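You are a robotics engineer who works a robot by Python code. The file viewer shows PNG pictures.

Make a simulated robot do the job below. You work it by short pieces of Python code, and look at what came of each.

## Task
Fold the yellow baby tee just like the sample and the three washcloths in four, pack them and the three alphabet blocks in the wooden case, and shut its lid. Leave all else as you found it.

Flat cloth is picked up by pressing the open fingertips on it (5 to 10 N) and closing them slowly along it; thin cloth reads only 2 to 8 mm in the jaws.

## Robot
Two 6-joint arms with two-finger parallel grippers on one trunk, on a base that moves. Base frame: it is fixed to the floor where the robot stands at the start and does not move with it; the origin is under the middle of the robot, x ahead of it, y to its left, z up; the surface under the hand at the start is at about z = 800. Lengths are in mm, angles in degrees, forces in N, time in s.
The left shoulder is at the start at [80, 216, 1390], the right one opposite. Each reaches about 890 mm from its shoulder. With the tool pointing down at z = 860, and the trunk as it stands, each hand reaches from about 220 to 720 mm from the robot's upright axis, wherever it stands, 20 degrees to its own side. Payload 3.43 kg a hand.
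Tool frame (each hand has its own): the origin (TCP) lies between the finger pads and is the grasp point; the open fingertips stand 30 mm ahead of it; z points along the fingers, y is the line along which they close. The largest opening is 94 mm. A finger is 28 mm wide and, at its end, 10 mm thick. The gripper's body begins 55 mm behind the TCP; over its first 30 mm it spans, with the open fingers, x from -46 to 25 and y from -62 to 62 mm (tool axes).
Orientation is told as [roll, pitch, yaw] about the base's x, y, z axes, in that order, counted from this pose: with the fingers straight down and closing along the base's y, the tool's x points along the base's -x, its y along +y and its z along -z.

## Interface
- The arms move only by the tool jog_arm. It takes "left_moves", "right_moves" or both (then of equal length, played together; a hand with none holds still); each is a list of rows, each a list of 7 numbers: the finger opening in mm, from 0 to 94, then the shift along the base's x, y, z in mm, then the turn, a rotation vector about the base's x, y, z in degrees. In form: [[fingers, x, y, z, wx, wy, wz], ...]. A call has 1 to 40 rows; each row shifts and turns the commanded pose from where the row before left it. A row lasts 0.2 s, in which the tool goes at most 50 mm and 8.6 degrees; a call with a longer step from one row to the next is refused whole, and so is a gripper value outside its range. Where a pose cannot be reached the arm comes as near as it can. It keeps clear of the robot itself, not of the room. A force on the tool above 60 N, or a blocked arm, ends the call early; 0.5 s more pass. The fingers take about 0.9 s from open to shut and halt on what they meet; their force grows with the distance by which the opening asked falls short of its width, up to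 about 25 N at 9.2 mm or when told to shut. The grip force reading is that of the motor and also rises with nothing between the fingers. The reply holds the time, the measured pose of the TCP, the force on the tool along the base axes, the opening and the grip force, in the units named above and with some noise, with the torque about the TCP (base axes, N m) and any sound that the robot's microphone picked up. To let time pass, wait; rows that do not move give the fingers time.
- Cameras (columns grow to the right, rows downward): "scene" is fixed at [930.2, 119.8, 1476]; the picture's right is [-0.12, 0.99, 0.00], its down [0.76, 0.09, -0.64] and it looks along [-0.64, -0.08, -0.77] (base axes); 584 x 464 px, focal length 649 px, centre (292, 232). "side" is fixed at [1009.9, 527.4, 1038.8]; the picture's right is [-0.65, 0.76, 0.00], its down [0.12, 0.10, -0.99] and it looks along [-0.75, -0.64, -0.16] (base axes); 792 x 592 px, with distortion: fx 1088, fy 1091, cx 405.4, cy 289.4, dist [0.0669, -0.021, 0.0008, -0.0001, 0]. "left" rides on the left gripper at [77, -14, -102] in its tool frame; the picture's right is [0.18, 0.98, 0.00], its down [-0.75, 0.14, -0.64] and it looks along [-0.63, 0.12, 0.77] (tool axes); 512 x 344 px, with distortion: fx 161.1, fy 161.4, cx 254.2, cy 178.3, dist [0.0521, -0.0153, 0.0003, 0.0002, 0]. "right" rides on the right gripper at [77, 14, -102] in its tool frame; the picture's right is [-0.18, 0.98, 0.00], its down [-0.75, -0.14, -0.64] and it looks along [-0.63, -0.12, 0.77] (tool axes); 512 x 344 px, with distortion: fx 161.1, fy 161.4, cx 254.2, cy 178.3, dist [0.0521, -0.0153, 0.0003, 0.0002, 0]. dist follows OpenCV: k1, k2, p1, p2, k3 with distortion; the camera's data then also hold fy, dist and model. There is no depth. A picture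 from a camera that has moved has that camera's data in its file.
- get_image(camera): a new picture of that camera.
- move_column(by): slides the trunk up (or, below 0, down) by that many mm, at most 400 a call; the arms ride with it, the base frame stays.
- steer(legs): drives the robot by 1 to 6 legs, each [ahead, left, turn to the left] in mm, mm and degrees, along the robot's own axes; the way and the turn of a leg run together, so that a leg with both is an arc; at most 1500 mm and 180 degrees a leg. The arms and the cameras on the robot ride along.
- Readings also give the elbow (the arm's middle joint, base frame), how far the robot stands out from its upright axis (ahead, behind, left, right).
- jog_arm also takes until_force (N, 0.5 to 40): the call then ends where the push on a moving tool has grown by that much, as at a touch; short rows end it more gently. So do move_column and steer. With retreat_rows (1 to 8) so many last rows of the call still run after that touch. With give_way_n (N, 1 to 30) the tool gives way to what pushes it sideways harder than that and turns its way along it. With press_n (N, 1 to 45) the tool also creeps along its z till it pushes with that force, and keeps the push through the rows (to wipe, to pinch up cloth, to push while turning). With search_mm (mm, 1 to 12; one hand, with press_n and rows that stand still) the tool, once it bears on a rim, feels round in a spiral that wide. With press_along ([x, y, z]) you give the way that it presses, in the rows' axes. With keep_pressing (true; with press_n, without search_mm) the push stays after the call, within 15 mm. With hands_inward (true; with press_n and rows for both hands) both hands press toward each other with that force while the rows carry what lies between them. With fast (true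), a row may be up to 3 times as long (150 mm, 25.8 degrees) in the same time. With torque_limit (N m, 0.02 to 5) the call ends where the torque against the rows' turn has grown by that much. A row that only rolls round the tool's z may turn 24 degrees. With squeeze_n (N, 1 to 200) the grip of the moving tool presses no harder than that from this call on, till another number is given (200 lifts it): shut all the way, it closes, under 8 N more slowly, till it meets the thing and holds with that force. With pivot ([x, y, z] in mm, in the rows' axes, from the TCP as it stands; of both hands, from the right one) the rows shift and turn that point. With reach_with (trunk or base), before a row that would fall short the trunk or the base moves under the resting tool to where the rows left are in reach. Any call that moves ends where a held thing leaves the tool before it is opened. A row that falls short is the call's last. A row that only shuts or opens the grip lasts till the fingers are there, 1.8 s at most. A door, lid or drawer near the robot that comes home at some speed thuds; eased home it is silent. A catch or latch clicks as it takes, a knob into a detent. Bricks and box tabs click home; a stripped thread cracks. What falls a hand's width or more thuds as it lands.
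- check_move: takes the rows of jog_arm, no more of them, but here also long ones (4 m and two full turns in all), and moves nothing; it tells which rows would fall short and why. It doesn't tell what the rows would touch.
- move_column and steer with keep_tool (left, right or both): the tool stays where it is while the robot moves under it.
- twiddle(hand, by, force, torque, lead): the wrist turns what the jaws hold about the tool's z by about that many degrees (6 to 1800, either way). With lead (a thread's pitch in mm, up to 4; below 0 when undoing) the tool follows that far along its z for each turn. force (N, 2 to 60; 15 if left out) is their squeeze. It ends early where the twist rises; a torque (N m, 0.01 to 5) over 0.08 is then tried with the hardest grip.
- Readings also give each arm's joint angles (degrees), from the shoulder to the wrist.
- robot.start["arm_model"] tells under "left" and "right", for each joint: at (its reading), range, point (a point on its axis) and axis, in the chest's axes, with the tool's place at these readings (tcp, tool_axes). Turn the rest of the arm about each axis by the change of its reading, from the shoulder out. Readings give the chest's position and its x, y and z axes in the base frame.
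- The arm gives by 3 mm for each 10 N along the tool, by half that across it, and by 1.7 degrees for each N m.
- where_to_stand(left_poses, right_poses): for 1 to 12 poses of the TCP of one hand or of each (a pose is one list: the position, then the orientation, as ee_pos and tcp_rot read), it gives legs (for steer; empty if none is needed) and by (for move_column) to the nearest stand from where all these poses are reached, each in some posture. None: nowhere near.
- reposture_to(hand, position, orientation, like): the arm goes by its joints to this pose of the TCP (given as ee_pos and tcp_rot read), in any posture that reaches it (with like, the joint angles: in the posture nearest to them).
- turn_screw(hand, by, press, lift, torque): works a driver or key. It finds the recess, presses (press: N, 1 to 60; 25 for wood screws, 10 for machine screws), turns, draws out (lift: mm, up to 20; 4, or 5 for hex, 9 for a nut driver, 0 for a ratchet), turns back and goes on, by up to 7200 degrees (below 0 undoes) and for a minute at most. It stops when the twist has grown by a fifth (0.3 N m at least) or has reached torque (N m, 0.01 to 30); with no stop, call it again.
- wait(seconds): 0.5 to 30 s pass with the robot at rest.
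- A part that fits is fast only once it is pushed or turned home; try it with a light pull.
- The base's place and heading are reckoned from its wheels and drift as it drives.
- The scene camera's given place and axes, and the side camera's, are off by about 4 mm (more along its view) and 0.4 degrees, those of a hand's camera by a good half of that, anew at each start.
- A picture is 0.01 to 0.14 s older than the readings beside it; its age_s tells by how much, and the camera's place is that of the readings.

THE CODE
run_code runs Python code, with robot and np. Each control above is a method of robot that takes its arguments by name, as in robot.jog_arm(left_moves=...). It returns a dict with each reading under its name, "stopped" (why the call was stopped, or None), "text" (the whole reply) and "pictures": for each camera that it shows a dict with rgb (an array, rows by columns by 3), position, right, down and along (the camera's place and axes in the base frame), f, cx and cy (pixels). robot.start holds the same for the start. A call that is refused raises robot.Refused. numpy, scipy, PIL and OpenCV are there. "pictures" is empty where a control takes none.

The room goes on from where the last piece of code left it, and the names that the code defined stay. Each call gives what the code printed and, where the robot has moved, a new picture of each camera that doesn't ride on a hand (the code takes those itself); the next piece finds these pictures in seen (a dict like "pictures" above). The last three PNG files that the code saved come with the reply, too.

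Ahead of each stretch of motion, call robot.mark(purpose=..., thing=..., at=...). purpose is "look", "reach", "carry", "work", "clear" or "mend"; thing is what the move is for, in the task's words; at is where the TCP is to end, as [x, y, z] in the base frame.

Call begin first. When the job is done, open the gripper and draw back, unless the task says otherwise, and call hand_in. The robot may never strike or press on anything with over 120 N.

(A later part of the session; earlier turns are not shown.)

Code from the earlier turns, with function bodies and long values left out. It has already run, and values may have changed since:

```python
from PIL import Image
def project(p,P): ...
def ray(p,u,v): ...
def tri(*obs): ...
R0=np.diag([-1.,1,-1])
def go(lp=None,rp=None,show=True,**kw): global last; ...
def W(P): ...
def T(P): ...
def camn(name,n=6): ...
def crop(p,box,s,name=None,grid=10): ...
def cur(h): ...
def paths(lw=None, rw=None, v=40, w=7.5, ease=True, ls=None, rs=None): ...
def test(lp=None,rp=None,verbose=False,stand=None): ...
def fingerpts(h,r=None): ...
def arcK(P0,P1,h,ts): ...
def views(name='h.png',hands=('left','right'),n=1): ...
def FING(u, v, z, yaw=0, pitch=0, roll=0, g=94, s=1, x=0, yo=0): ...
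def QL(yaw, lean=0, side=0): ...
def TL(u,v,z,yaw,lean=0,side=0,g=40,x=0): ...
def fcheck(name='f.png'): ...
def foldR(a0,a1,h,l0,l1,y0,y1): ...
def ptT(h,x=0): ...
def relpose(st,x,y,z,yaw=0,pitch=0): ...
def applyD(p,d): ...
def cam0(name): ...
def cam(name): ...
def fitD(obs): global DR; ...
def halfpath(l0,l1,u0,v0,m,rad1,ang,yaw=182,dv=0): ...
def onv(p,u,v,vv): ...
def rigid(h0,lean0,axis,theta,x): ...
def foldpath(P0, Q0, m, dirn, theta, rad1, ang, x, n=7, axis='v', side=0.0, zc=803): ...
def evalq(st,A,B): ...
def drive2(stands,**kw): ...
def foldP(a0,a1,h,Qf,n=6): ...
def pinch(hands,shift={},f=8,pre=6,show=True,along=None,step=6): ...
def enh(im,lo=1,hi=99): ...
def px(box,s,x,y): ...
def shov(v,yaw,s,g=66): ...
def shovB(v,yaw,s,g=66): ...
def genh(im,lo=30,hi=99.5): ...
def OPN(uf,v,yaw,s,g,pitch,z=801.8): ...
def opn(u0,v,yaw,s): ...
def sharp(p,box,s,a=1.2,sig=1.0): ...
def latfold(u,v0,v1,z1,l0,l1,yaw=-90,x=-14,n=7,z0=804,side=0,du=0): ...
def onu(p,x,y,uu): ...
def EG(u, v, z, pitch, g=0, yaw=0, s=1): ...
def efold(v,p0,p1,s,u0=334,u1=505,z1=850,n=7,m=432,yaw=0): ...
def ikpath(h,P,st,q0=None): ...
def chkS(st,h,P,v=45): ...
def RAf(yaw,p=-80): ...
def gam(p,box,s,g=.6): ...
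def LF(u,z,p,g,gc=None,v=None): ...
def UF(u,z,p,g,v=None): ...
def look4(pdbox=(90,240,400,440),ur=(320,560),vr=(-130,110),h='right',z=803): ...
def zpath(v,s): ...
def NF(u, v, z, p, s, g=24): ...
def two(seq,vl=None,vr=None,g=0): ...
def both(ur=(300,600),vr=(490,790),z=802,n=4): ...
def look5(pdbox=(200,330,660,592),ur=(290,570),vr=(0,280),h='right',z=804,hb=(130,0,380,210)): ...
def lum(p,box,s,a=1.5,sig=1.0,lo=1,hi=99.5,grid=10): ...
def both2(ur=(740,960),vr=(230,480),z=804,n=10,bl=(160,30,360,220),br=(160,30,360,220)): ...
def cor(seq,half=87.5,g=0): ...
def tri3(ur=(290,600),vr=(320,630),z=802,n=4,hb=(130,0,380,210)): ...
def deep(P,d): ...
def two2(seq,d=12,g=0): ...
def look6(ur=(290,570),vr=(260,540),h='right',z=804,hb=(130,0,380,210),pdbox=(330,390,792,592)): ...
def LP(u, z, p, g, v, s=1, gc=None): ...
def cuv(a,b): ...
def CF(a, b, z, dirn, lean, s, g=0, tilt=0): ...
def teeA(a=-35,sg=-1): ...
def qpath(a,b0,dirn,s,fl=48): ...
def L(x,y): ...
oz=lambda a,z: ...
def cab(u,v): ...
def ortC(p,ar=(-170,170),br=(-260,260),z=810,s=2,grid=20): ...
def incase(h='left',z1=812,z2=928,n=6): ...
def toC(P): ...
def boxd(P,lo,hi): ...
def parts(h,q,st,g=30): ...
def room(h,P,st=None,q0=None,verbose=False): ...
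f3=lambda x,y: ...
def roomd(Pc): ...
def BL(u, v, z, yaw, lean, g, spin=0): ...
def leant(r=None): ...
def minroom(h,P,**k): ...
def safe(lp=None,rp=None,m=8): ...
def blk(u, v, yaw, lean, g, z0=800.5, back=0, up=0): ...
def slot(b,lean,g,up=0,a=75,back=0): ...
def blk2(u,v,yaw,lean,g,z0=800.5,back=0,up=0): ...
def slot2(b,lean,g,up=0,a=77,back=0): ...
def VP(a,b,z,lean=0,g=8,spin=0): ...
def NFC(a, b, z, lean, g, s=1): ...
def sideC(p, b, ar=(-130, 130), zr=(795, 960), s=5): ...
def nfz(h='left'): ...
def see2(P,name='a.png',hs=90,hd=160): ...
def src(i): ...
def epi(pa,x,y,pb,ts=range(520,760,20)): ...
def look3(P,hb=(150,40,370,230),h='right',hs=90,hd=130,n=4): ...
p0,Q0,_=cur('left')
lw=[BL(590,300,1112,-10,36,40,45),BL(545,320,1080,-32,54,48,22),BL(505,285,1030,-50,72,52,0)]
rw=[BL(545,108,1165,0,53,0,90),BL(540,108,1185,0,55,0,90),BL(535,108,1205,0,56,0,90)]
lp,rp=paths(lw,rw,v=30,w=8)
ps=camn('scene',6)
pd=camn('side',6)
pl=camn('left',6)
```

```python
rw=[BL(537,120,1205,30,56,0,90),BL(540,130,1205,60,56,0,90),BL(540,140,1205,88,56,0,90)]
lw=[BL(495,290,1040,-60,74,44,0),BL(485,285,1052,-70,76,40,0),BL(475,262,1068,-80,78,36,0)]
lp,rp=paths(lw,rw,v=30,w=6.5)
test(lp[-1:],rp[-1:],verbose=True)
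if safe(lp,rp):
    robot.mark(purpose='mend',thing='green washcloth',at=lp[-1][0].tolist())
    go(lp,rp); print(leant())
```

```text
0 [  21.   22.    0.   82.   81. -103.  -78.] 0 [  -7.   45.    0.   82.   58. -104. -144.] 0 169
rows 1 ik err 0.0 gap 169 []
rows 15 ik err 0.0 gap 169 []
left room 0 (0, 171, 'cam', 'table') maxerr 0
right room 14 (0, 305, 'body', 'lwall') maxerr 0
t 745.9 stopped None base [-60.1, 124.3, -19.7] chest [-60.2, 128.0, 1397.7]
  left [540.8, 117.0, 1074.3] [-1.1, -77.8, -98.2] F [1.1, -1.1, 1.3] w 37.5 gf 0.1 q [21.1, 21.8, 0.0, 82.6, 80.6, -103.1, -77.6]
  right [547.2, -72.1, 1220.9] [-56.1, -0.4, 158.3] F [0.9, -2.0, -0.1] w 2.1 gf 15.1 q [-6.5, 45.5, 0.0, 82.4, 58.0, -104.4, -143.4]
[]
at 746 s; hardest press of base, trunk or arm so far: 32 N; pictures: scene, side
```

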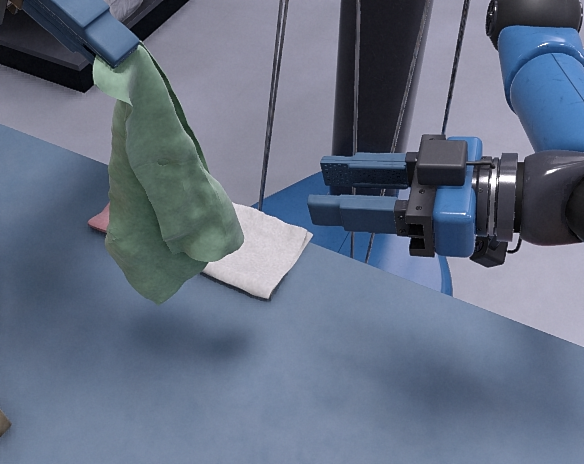

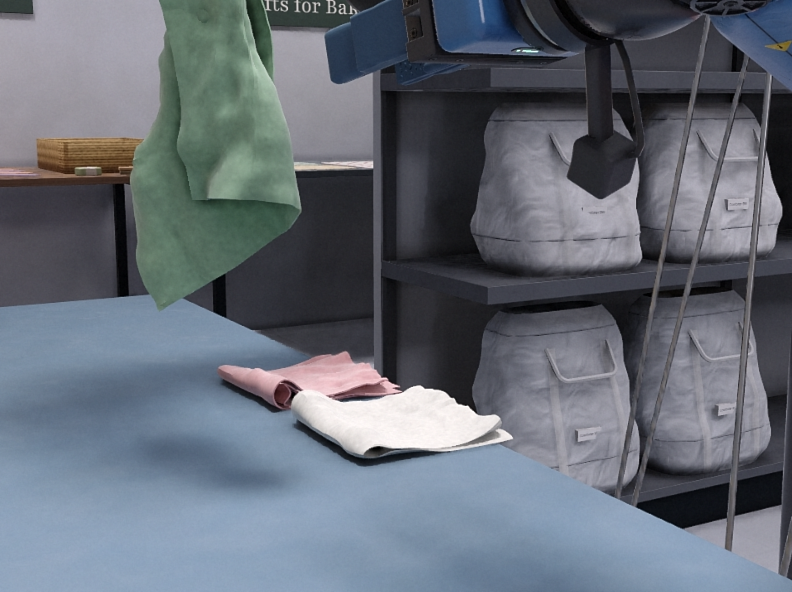

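```python
ps,pd,pl=look3([505,170,1040],hb=(150,10,370,200),h='left',hs=112,hd=130)
```

```text
at 748 s; hardest press of base, trunk or arm so far: 32 N; pictures: a.png
```

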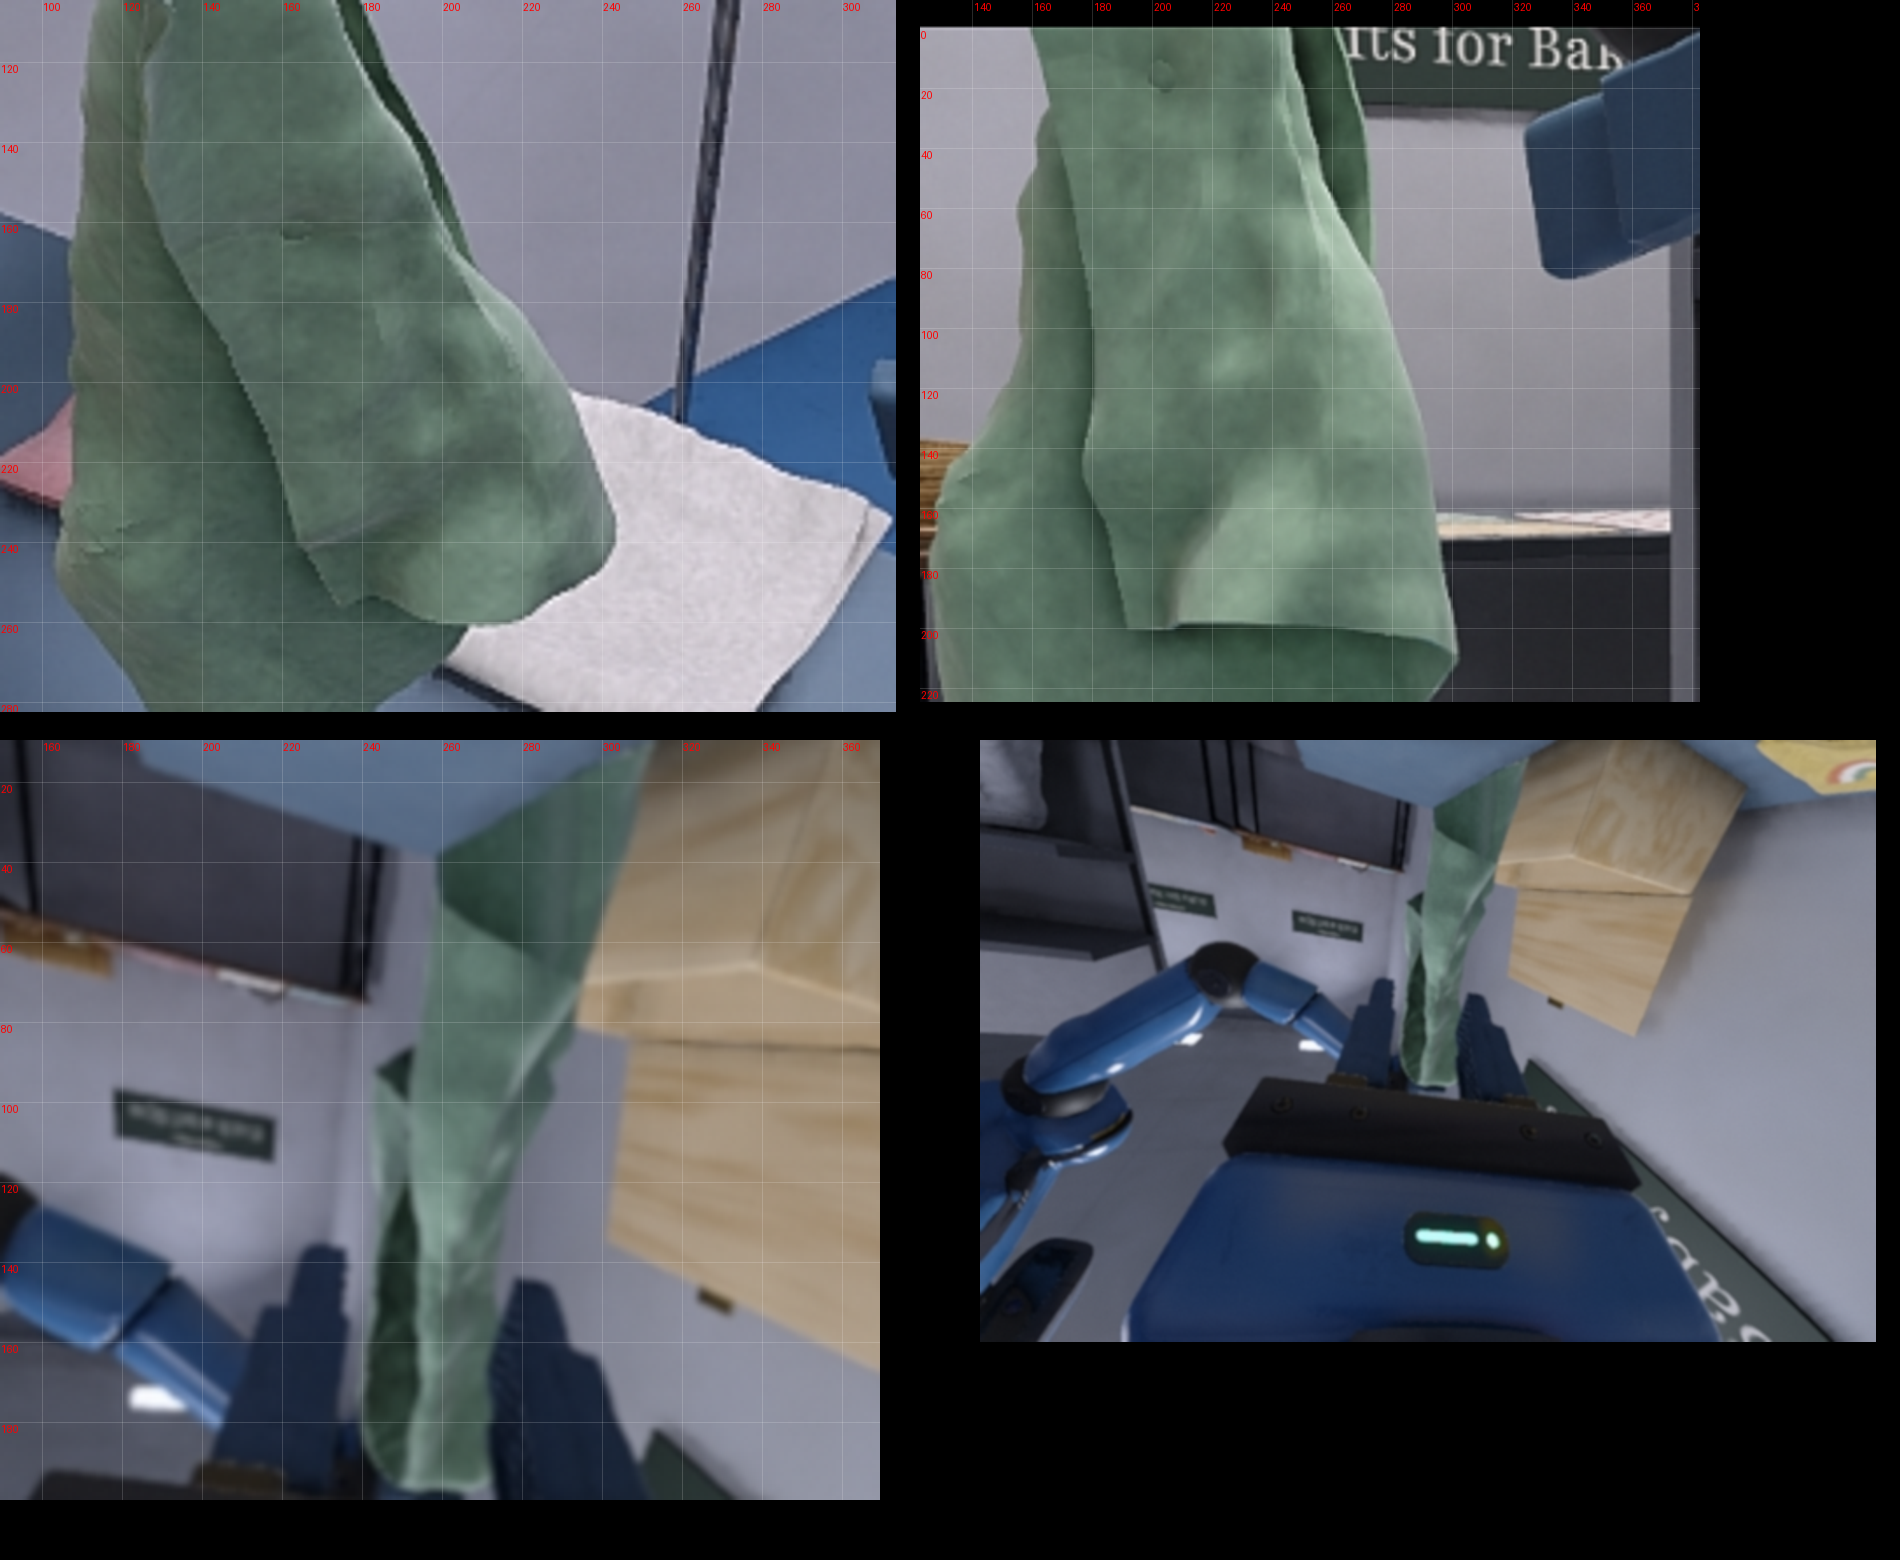

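```python
pl=camn('left',10)
lum(pl,(225,35,305,200),8,a=1,grid=10).save('b.png')
print('tips L',np.round(project(pd,np.vstack(fingerpts('left')))),np.round(project(ps,np.vstack(fingerpts('left')))))
for nm,q in[('edge0',(262,0)),('edge30',(271,30)),('edge55',(273,55)),('edge80',(273,80)),('fl55',(258,55)),('fl80',(273,80)),('fl120',(287,120)),('flbot',(301,210))]:
    o,d=ray(pd,*q); d/=np.linalg.norm(d); print(nm)
    for t in range(680,761,10):
        X=o+d*t; print('   ',np.round(T(X)),np.round(project(ps,[X])[0]+[11,7]),np.round(project(pl,[X])[0]))
```

```text
tips L [[337.  83.]
 [323.  83.]
 [316.  33.]
 [330.  34.]
 [388.  84.]
 [401.  84.]
 [395.  37.]
 [382.  37.]] [[304. 211.]
 [301. 219.]
 [295. 196.]
 [298. 188.]
 [315. 181.]
 [318. 174.]
 [312. 151.]
 [309. 158.]]
edge0
    [ 514.  210. 1103.] [241. 171.] [268. 166.]
    [ 510.  201. 1104.] [234. 164.] [263. 163.]
    [ 506.  192. 1105.] [227. 157.] [259. 161.]
    [ 503.  182. 1106.] [219. 150.] [255. 159.]
    [ 499.  173. 1107.] [212. 143.] [251. 157.]
    [ 495.  164. 1108.] [205. 136.] [248. 155.]
    [ 491.  155. 1109.] [199. 130.] [244. 154.]
    [ 487.  146. 1110.] [192. 123.] [241. 152.]
    [ 483.  137. 1111.] [185. 116.] [238. 150.]
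edge30
    [ 509.  211. 1086.] [246. 182.] [267. 154.]
    [ 505.  201. 1087.] [239. 175.] [263. 152.]
    [ 501.  192. 1088.] [232. 169.] [258. 149.]
    [ 497.  183. 1088.] [225. 162.] [254. 147.]
    [ 493.  174. 1089.] [218. 155.] [250. 146.]
    [ 489.  165. 1090.] [212. 149.] [246. 144.]
    [ 486.  156. 1090.] [205. 142.] [243. 142.]
    [ 482.  146. 1091.] [198. 136.] [240. 141.]
    [ 478.  137. 1092.] [192. 130.] [236. 139.]
edge55
    [ 508.  210. 1072.] [248. 193.] [269. 143.]
    [ 504.  201. 1072.] [241. 187.] [264. 141.]
    [ 500.  192. 1073.] [234. 180.] [259. 139.]
    [ 496.  183. 1073.] [227. 173.] [255. 137.]
    [ 492.  173. 1074.] [220. 167.] [251. 135.]
    [ 488.  164. 1074.] [214. 161.] [247. 133.]
    [ 484.  155. 1075.] [207. 155.] [244. 132.]
    [ 480.  146. 1075.] [201. 148.] [240. 130.]
    [ 476.  137. 1076.] [194. 142.] [237. 129.]
edge80
    [ 508.  209. 1057.] [248. 205.] [272. 131.]
    [ 504.  200. 1057.] [241. 198.] [266. 129.]
    [ 500.  191. 1058.] [234. 192.] [262. 127.]
    [ 496.  182. 1058.] [228. 185.] [257. 125.]
    [ 492.  173. 1058.] [221. 179.] [253. 124.]
    [ 488.  164. 1058.] [215. 173.] [249. 122.]
    [ 484.  154. 1059.] [208. 167.] [245. 121.]
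    [ 481.  145. 1059.] [202. 161.] [242. 119.]
    [ 477.  136. 1059.] [196. 155.] [238. 118.]
fl55
    [ 516.  207. 1072.] [239. 198.] [274. 143.]
    [ 512.  197. 1072.] [232. 191.] [269. 141.]
    [ 509.  188. 1073.] [225. 185.] [265. 139.]
    [ 505.  179. 1073.] [218. 178.] [260. 137.]
    [ 501.  170. 1074.] [212. 172.] [256. 135.]
    [ 497.  161. 1074.] [205. 166.] [252. 134.]
    [ 493.  151. 1075.] [198. 159.] [249. 132.]
    [ 490.  142. 1075.] [192. 153.] [245. 131.]
    [ 486.  133. 1076.] [185. 147.] [242. 129.]
fl80
    [ 508.  209. 1057.] [248. 205.] [272. 131.]
    [ 504.  200. 1057.] [241. 198.] [266. 129.]
    [ 500.  191. 1058.] [234. 192.] [262. 127.]
    [ 496.  182. 1058.] [228. 185.] [257. 125.]
    [ 492.  173. 1058.] [221. 179.] [253. 124.]
    [ 488.  164. 1058.] [215. 173.] [249. 122.]
    [ 484.  154. 1059.] [208. 167.] [245. 121.]
    [ 481.  145. 1059.] [202. 161.] [242. 119.]
    [ 477.  136. 1059.] [196. 155.] [238. 118.]
fl120
    [ 501.  212. 1033.] [256. 218.] [271. 109.]
    [ 497.  203. 1033.] [250. 212.] [266. 108.]
    [ 493.  194. 1033.] [243. 206.] [261. 106.]
    [ 489.  185. 1033.] [237. 200.] [256. 104.]
    [ 485.  176. 1033.] [231. 194.] [251. 103.]
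    [ 481.  167. 1033.] [225. 188.] [247. 102.]
    [ 476.  158. 1033.] [218. 183.] [243. 101.]
    [ 472.  148. 1033.] [213. 177.] [239.  99.]
    [ 468.  139. 1033.] [207. 172.] [236.  98.]
flbot
    [495. 218. 978.] [267. 253.] [282.  44.]
    [491. 209. 978.] [261. 248.] [275.  44.]
    [487. 200. 977.] [255. 242.] [268.  43.]
    [483. 191. 976.] [249. 237.] [262.  43.]
    [478. 182. 975.] [243. 232.] [256.  43.]
    [474. 173. 974.] [238. 227.] [251.  42.]
    [470. 164. 973.] [232. 221.] [246.  42.]
    [466. 155. 972.] [227. 216.] [242.  42.]
    [462. 145. 971.] [221. 212.] [237.  41.]
at 748 s; hardest press of base, trunk or arm so far: 32 N; pictures: b.png
```

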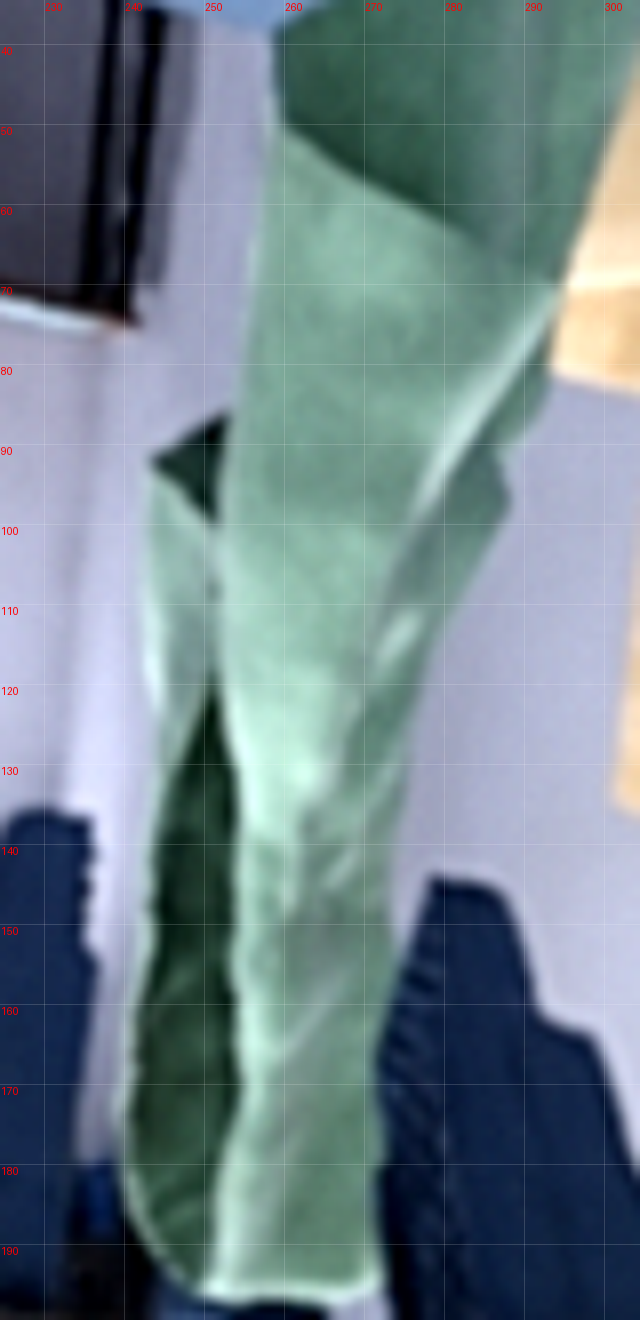

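```python
lp,_=paths([BL(470,215,1098,-84,77,30),BL(473,174,1100,-85,77,30)],None,v=24,w=5)
if safe(lp):
    go(lp); pl=camn('left',8); pd=camn('side',3); ps=camn('scene',3)
    im=Image.new('RGB',(1900,1100)); im.paste(lum(pl,(205,60,315,195),8,a=1,grid=10),(0,0)); im.paste(crop(pd,(200,0,380,130),5,None,20),(900,0)); im.paste(crop(ps,(150,90,290,180),5,None,20),(900,650)); im.save('a.png')
```

```text
rows 6 ik err 0.0 gap 98 []
left room 0 (0, 202, 'cam', 'table') maxerr 0
t 749.8 stopped None base [-60.1, 124.3, -19.7] chest [-60.4, 128.0, 1397.7]
  left [511.9, 33.6, 1107.1] [-0.6, -77.0, -103.5] F [-0.8, -0.4, -0.7] w 29.7 gf 0.1 q [10.6, 21.8, 0.0, 89.0, 79.5, -99.1, -70.4]
  right [547.1, -72.2, 1221.0] [-56.1, -0.4, 158.1] F [0.3, -1.7, 0.1] w 2.1 gf 15.1 q [-6.5, 45.4, 0.0, 82.5, 57.9, -104.4, -143.3]
at 750 s; hardest press of base, trunk or arm so far: 32 N; pictures: scene, side, a.png
```

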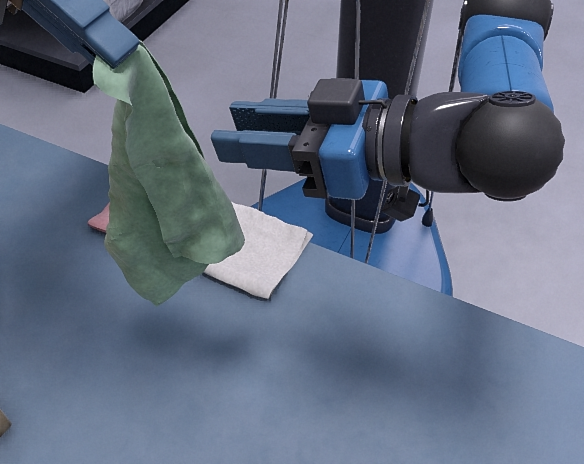

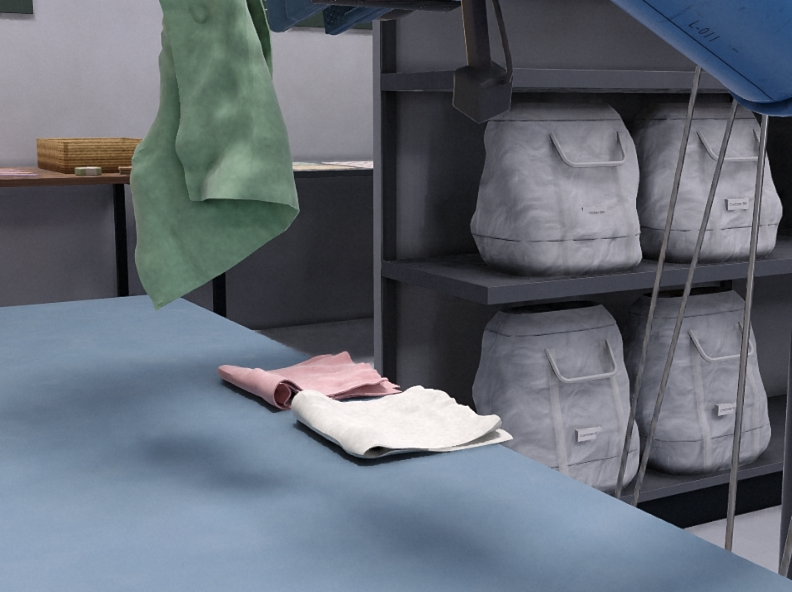

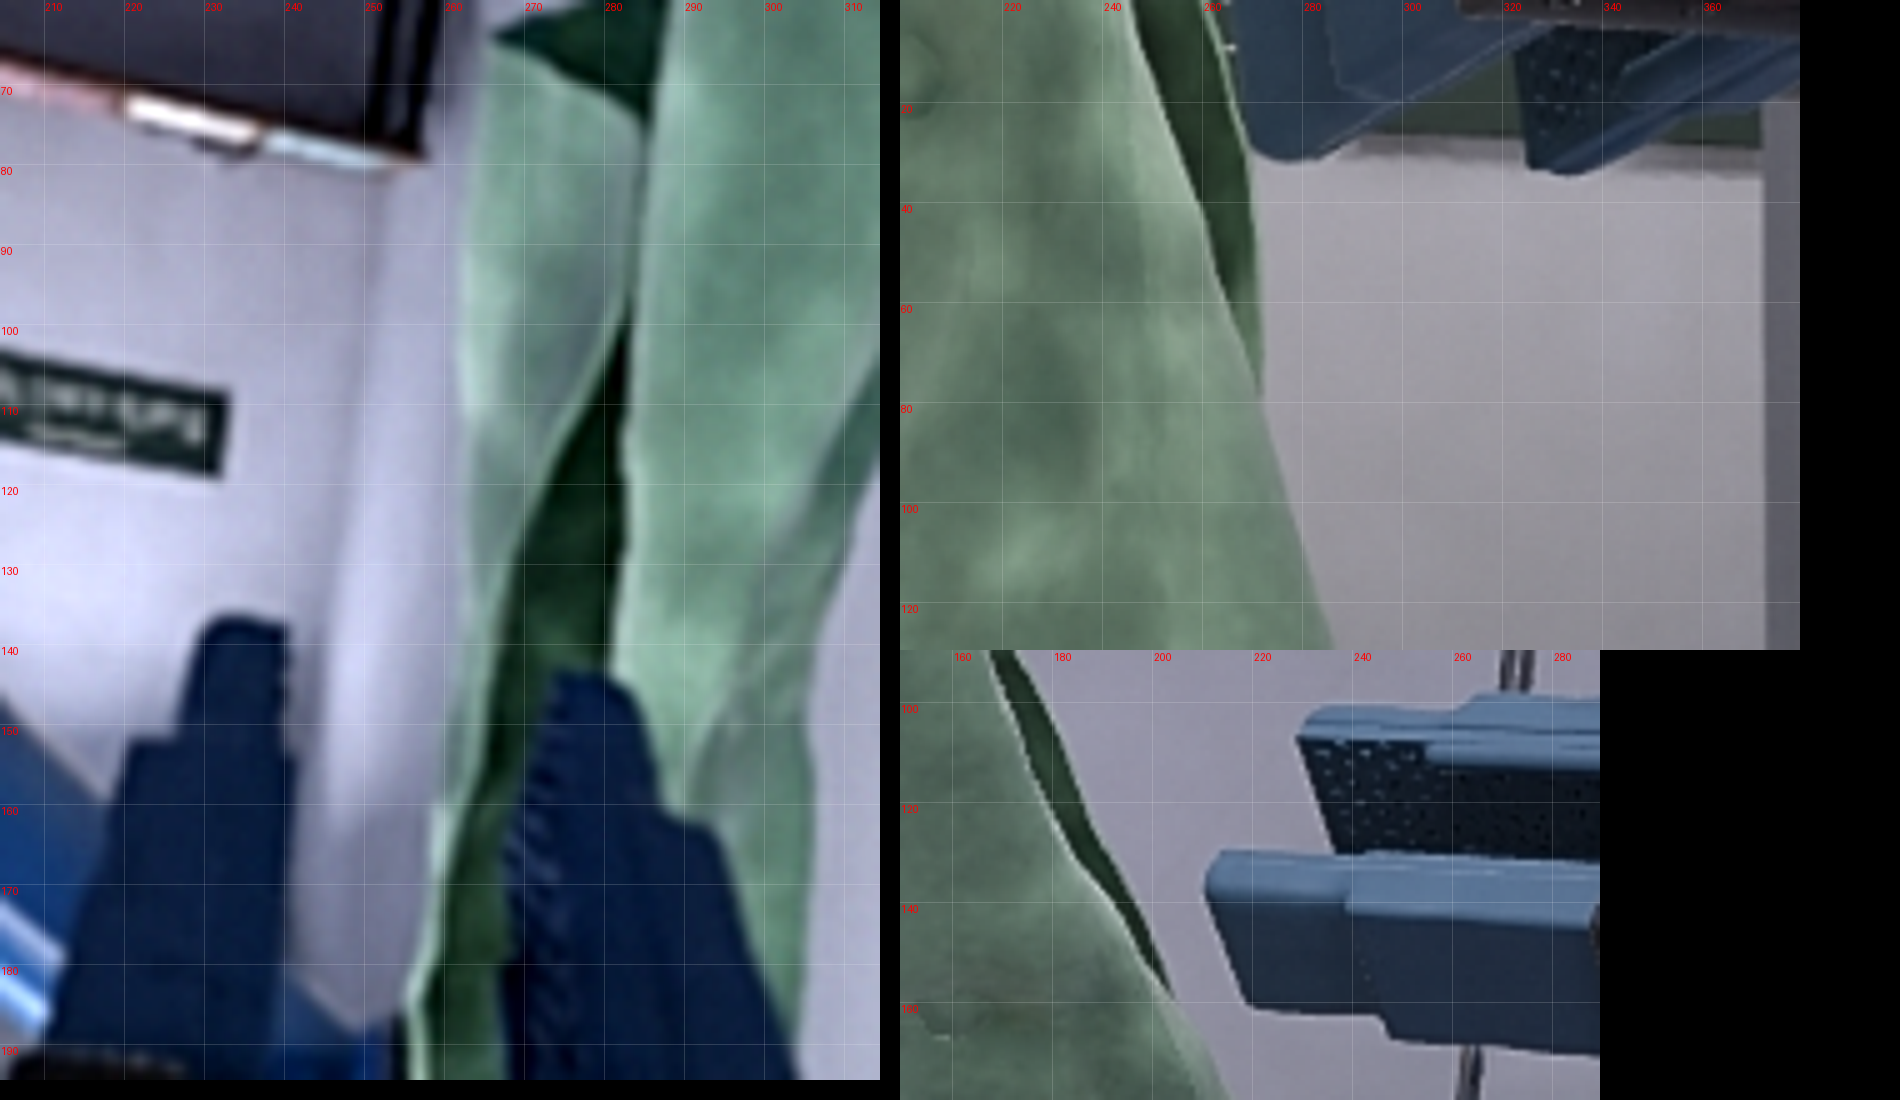

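```python
def tipc(P,s):
    M=P[1].as_matrix()@R0; return np.array([P[0]+M@[x,s*(P[2]/2+t),30] for x,t in((14,0),(14,10),(-14,10),(-14,0))])
for vv in(174,160,152,145):
    P=BL(473+(174-vv)*np.tan(np.radians(5)),vv,1100-(174-vv)*.23,-85,77,30); print(vv,np.round(project(pl,tipc(P,1))).tolist(),np.round(project(pd,tipc(P,1))+[7,0]).tolist())
for q in[(268,130),(265,145),(262,163),(275,113),(283,95),(284,75),(282,130),(281,143)]:
    print(q,[ (onv(pl,*q,vv).tolist(),np.round(project(pd,W([onv(pl,*q,vv)]))[0]+[7,0]).tolist()) for vv in(145,155,165)])
```

```text
174 [[272.0, 140.0], [283.0, 142.0], [275.0, 167.0], [265.0, 165.0]] [[289.0, 34.0], [275.0, 34.0], [269.0, -11.0], [283.0, -10.0]]
160 [[271.0, 133.0], [281.0, 135.0], [273.0, 159.0], [264.0, 157.0]] [[279.0, 41.0], [265.0, 40.0], [259.0, -3.0], [273.0, -2.0]]
152 [[270.0, 129.0], [280.0, 131.0], [273.0, 155.0], [264.0, 153.0]] [[273.0, 44.0], [259.0, 44.0], [254.0, 1.0], [267.0, 2.0]]
145 [[270.0, 126.0], [279.0, 128.0], [272.0, 152.0], [264.0, 150.0]] [[268.0, 47.0], [254.0, 47.0], [249.0, 4.0], [263.0, 5.0]]
(268, 130) [([490.3, 145.0, 1084.2], [265.0, 41.0]), ([487.8, 155.0, 1082.6], [275.0, 42.0]), ([485.2, 165.0, 1081.0], [285.0, 44.0])]
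(265, 145) [([490.6, 145.0, 1100.5], [264.0, 15.0]), ([488.1, 155.0, 1097.9], [274.0, 18.0]), ([485.5, 165.0, 1095.4], [284.0, 21.0])]
(262, 163) [([491.8, 145.0, 1122.0], [261.0, -19.0]), ([489.1, 155.0, 1118.2], [271.0, -14.0]), ([486.5, 165.0, 1114.4], [281.0, -10.0])]
(275, 113) [([493.7, 145.0, 1066.8], [261.0, 67.0]), ([490.9, 155.0, 1066.2], [271.0, 68.0]), ([488.2, 165.0, 1065.6], [281.0, 69.0])]
(283, 95) [([497.5, 145.0, 1049.9], [256.0, 94.0]), ([494.5, 155.0, 1050.3], [266.0, 93.0]), ([491.5, 165.0, 1050.6], [277.0, 92.0])]
(284, 75) [([493.9, 145.0, 1034.3], [262.0, 117.0]), ([491.2, 155.0, 1035.6], [272.0, 116.0]), ([488.4, 165.0, 1036.9], [282.0, 114.0])]
(282, 130) [([505.5, 145.0, 1081.9], [244.0, 43.0]), ([502.0, 155.0, 1080.4], [254.0, 45.0]), ([498.6, 165.0, 1078.9], [265.0, 47.0])]
(281, 143) [([508.2, 145.0, 1095.7], [239.0, 21.0]), ([504.6, 155.0, 1093.4], [250.0, 24.0]), ([501.0, 165.0, 1091.1], [261.0, 27.0])]
at 750 s; hardest press of base, trunk or arm so far: 32 N; pictures: none, as the robot has not moved
```

```python
lp=[BL(u,v,z,-85,77,g) for u,v,z,g in[(475.5,163,1098,30),(476.5,150,1095,30),(477.5,138,1091,30),(479,134,1080,30),(481,133,1069,30),(482,133,1063,28),(486,133,1063,18),(490,133,1063,8),(491,133,1063,0),(491,133,1063,0)]]
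if safe(lp):
    go(lp[:6],None,show=False); p1=camn('left',3)
    im=Image.new('RGB',(1900,1100)); im.paste(lum(p1,(205,60,315,195),8,a=1,grid=10),(0,0)); im.paste(crop(camn('side',2),(200,0,380,130),5,None,20),(900,0)); im.paste(crop(camn('scene',2),(150,110,290,200),5,None,20),(900,650)); im.save('a.png')
```

```text
rows 10 ik err 0.0 gap 88 []
left room 5 (0, 191, 'cam', 'table') maxerr 0
at 755 s; hardest press of base, trunk or arm so far: 32 N; pictures: scene, side, a.png
```

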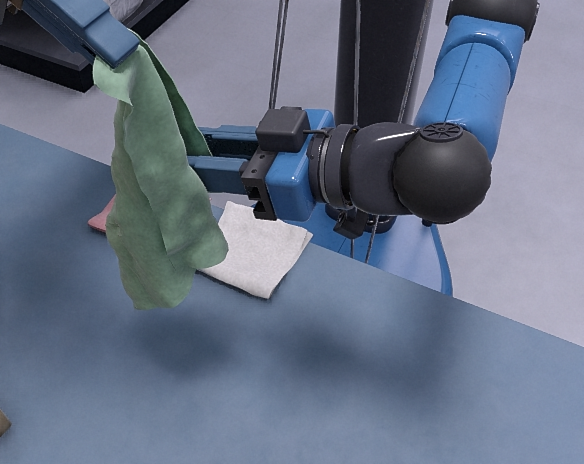

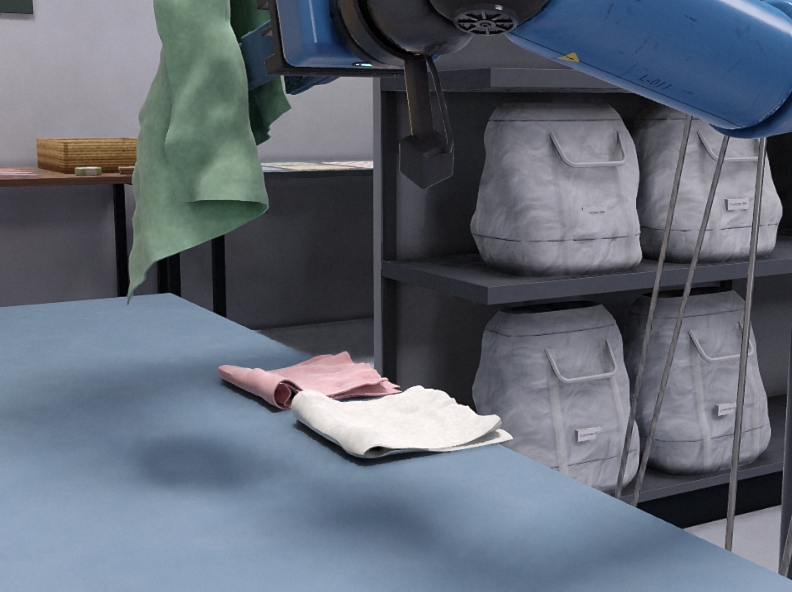

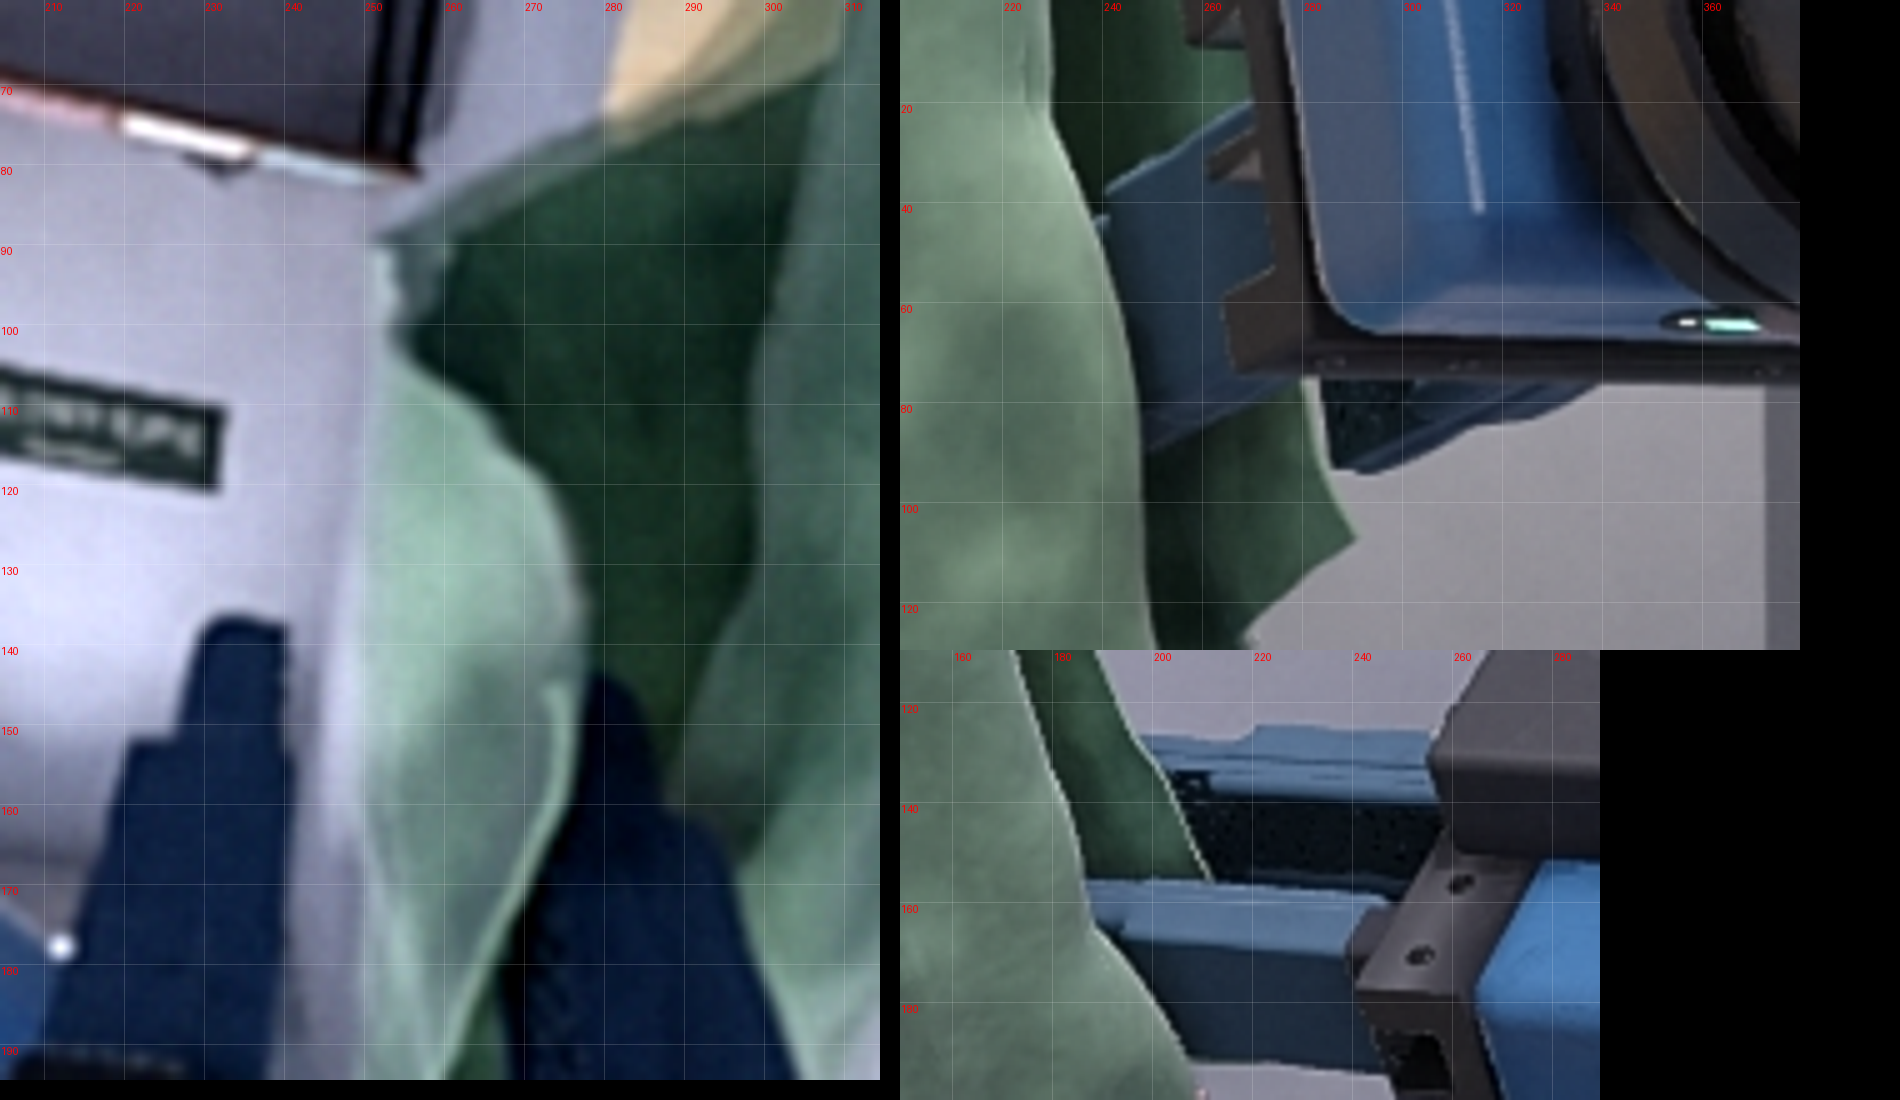

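```python
p1=camn('left',6); pd=camn('side',3); ps=camn('scene',3)
def toTool(h,X):
    p,Q,g=cur(h); M=Q.as_matrix()@R0; return np.round((np.atleast_2d(X)-p)@M-[0,0,30],1)
X,e=tri((pd,291-7,107),(p1,273,146)); print('Z',np.round(T(X)),e,toTool('left',X))
for q in[(283,85),(280,75)]:
    o,d=ray(pd,q[0]-7,q[1]); d/=np.linalg.norm(d)
    for t in range(705,746,5): X=o+d*t; print(q,toTool('left',X),np.round(project(p1,[X])),np.round(project(ps,[X])+[10,2]))
lum(p1,(225,90,305,200),10,a=1,grid=10).save('a.png')
```

```text
Z [ 487.  178. 1043.] [1.7, 1.7] [[ 29.8   8.7 -38.8]]
(283, 85) [[ 20.   19.2 -49.5]] [[288. 168.]] [[232. 185.]]
(283, 85) [[ 18.9  16.9 -45.2]] [[283. 165.]] [[229. 182.]]
(283, 85) [[ 17.8  14.5 -40.9]] [[278. 162.]] [[225. 179.]]
(283, 85) [[ 16.7  12.1 -36.7]] [[274. 160.]] [[222. 176.]]
(283, 85) [[ 15.6   9.7 -32.4]] [[270. 157.]] [[219. 173.]]
(283, 85) [[ 14.5   7.4 -28.2]] [[266. 155.]] [[216. 170.]]
(283, 85) [[ 13.4   5.  -23.9]] [[262. 153.]] [[212. 167.]]
(283, 85) [[ 12.3   2.6 -19.6]] [[258. 150.]] [[209. 164.]]
(283, 85) [[ 11.2   0.3 -15.4]] [[255. 148.]] [[206. 161.]]
(280, 75) [[ 13.8  20.8 -50.2]] [[287. 177.]] [[230. 181.]]
(280, 75) [[ 12.7  18.5 -45.9]] [[283. 174.]] [[226. 178.]]
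(280, 75) [[ 11.6  16.1 -41.7]] [[278. 171.]] [[223. 175.]]
(280, 75) [[ 10.4  13.8 -37.4]] [[274. 168.]] [[220. 172.]]
(280, 75) [[  9.3  11.4 -33.2]] [[270. 165.]] [[217. 169.]]
(280, 75) [[  8.1   9.  -28.9]] [[266. 163.]] [[213. 166.]]
(280, 75) [[  7.    6.7 -24.6]] [[262. 160.]] [[210. 163.]]
(280, 75) [[  5.8   4.3 -20.4]] [[259. 158.]] [[207. 160.]]
(280, 75) [[  4.7   1.9 -16.1]] [[256. 156.]] [[204. 157.]]
at 755 s; hardest press of base, trunk or arm so far: 32 N; pictures: a.png
```

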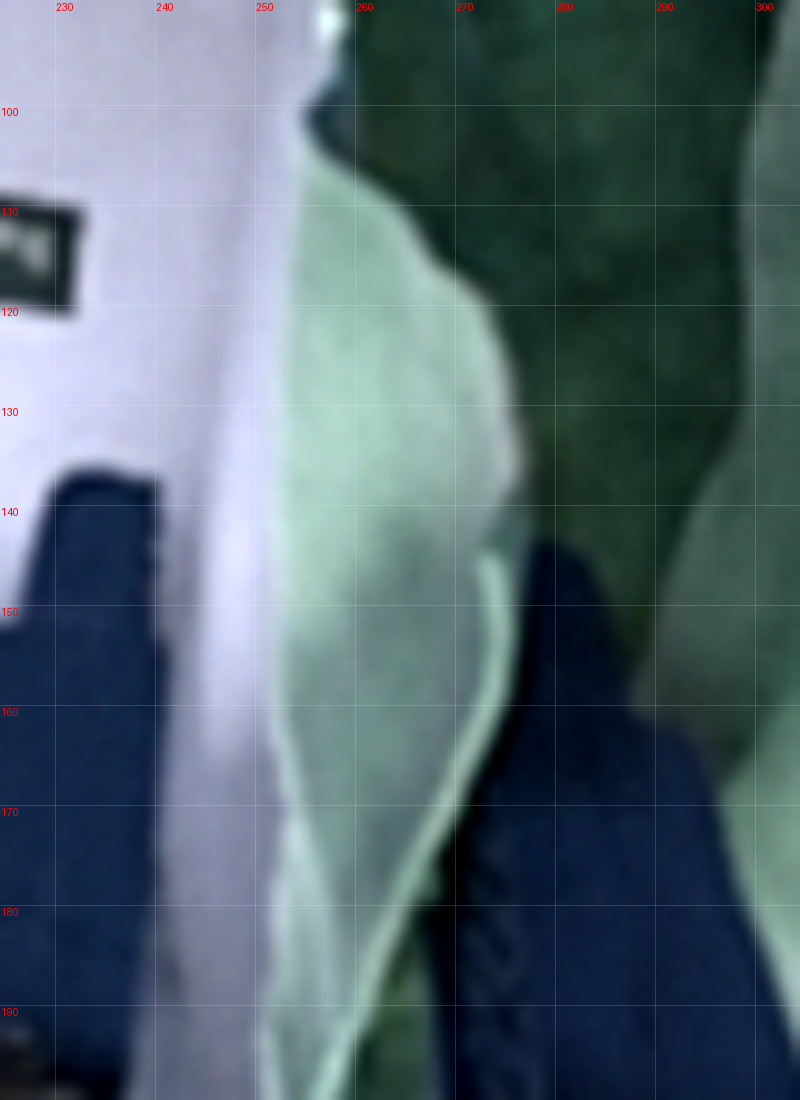

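```python
lp=[BL(u,v,z,-85,77,g) for u,v,z,g in[(483,141,1066,26),(485,146,1068,20),(488,146.5,1068,10),(489,146.5,1068,0),(489,146.5,1068,0)]]
if safe(lp):
    go(lp,None,squeeze_n=14); p1=camn('left',5); pd=camn('side',3); ps=camn('scene',3)
    im=Image.new('RGB',(1900,1100)); im.paste(lum(p1,(205,60,315,195),8,a=1,grid=10),(0,0)); im.paste(crop(pd,(200,0,380,130),5,None,20),(900,0)); im.paste(crop(ps,(150,110,290,200),5,None,20),(900,650)); im.save('a.png')
```

```text
rows 5 ik err 0.0 gap 105 []
left room 0 (0, 194, 'cam', 'table') maxerr 0
t 756.9 stopped None base [-60.1, 124.3, -19.7] chest [-60.4, 127.9, 1397.7]
  left [519.1, 2.3, 1075.2] [0.4, -76.9, -104.9] F [-0.6, -0.2, -1.4] w 2.1 gf 14.9 q [7.1, 23.2, 0.0, 81.2, 77.7, -95.0, -76.5]
  right [547.1, -72.2, 1220.9] [-56.1, -0.4, 158.1] F [0.4, -1.5, 0.1] w 2.1 gf 15.6 q [-6.5, 45.4, 0.0, 82.5, 57.9, -104.4, -143.3]
at 757 s; hardest press of base, trunk or arm so far: 32 N; pictures: scene, side, a.png
```

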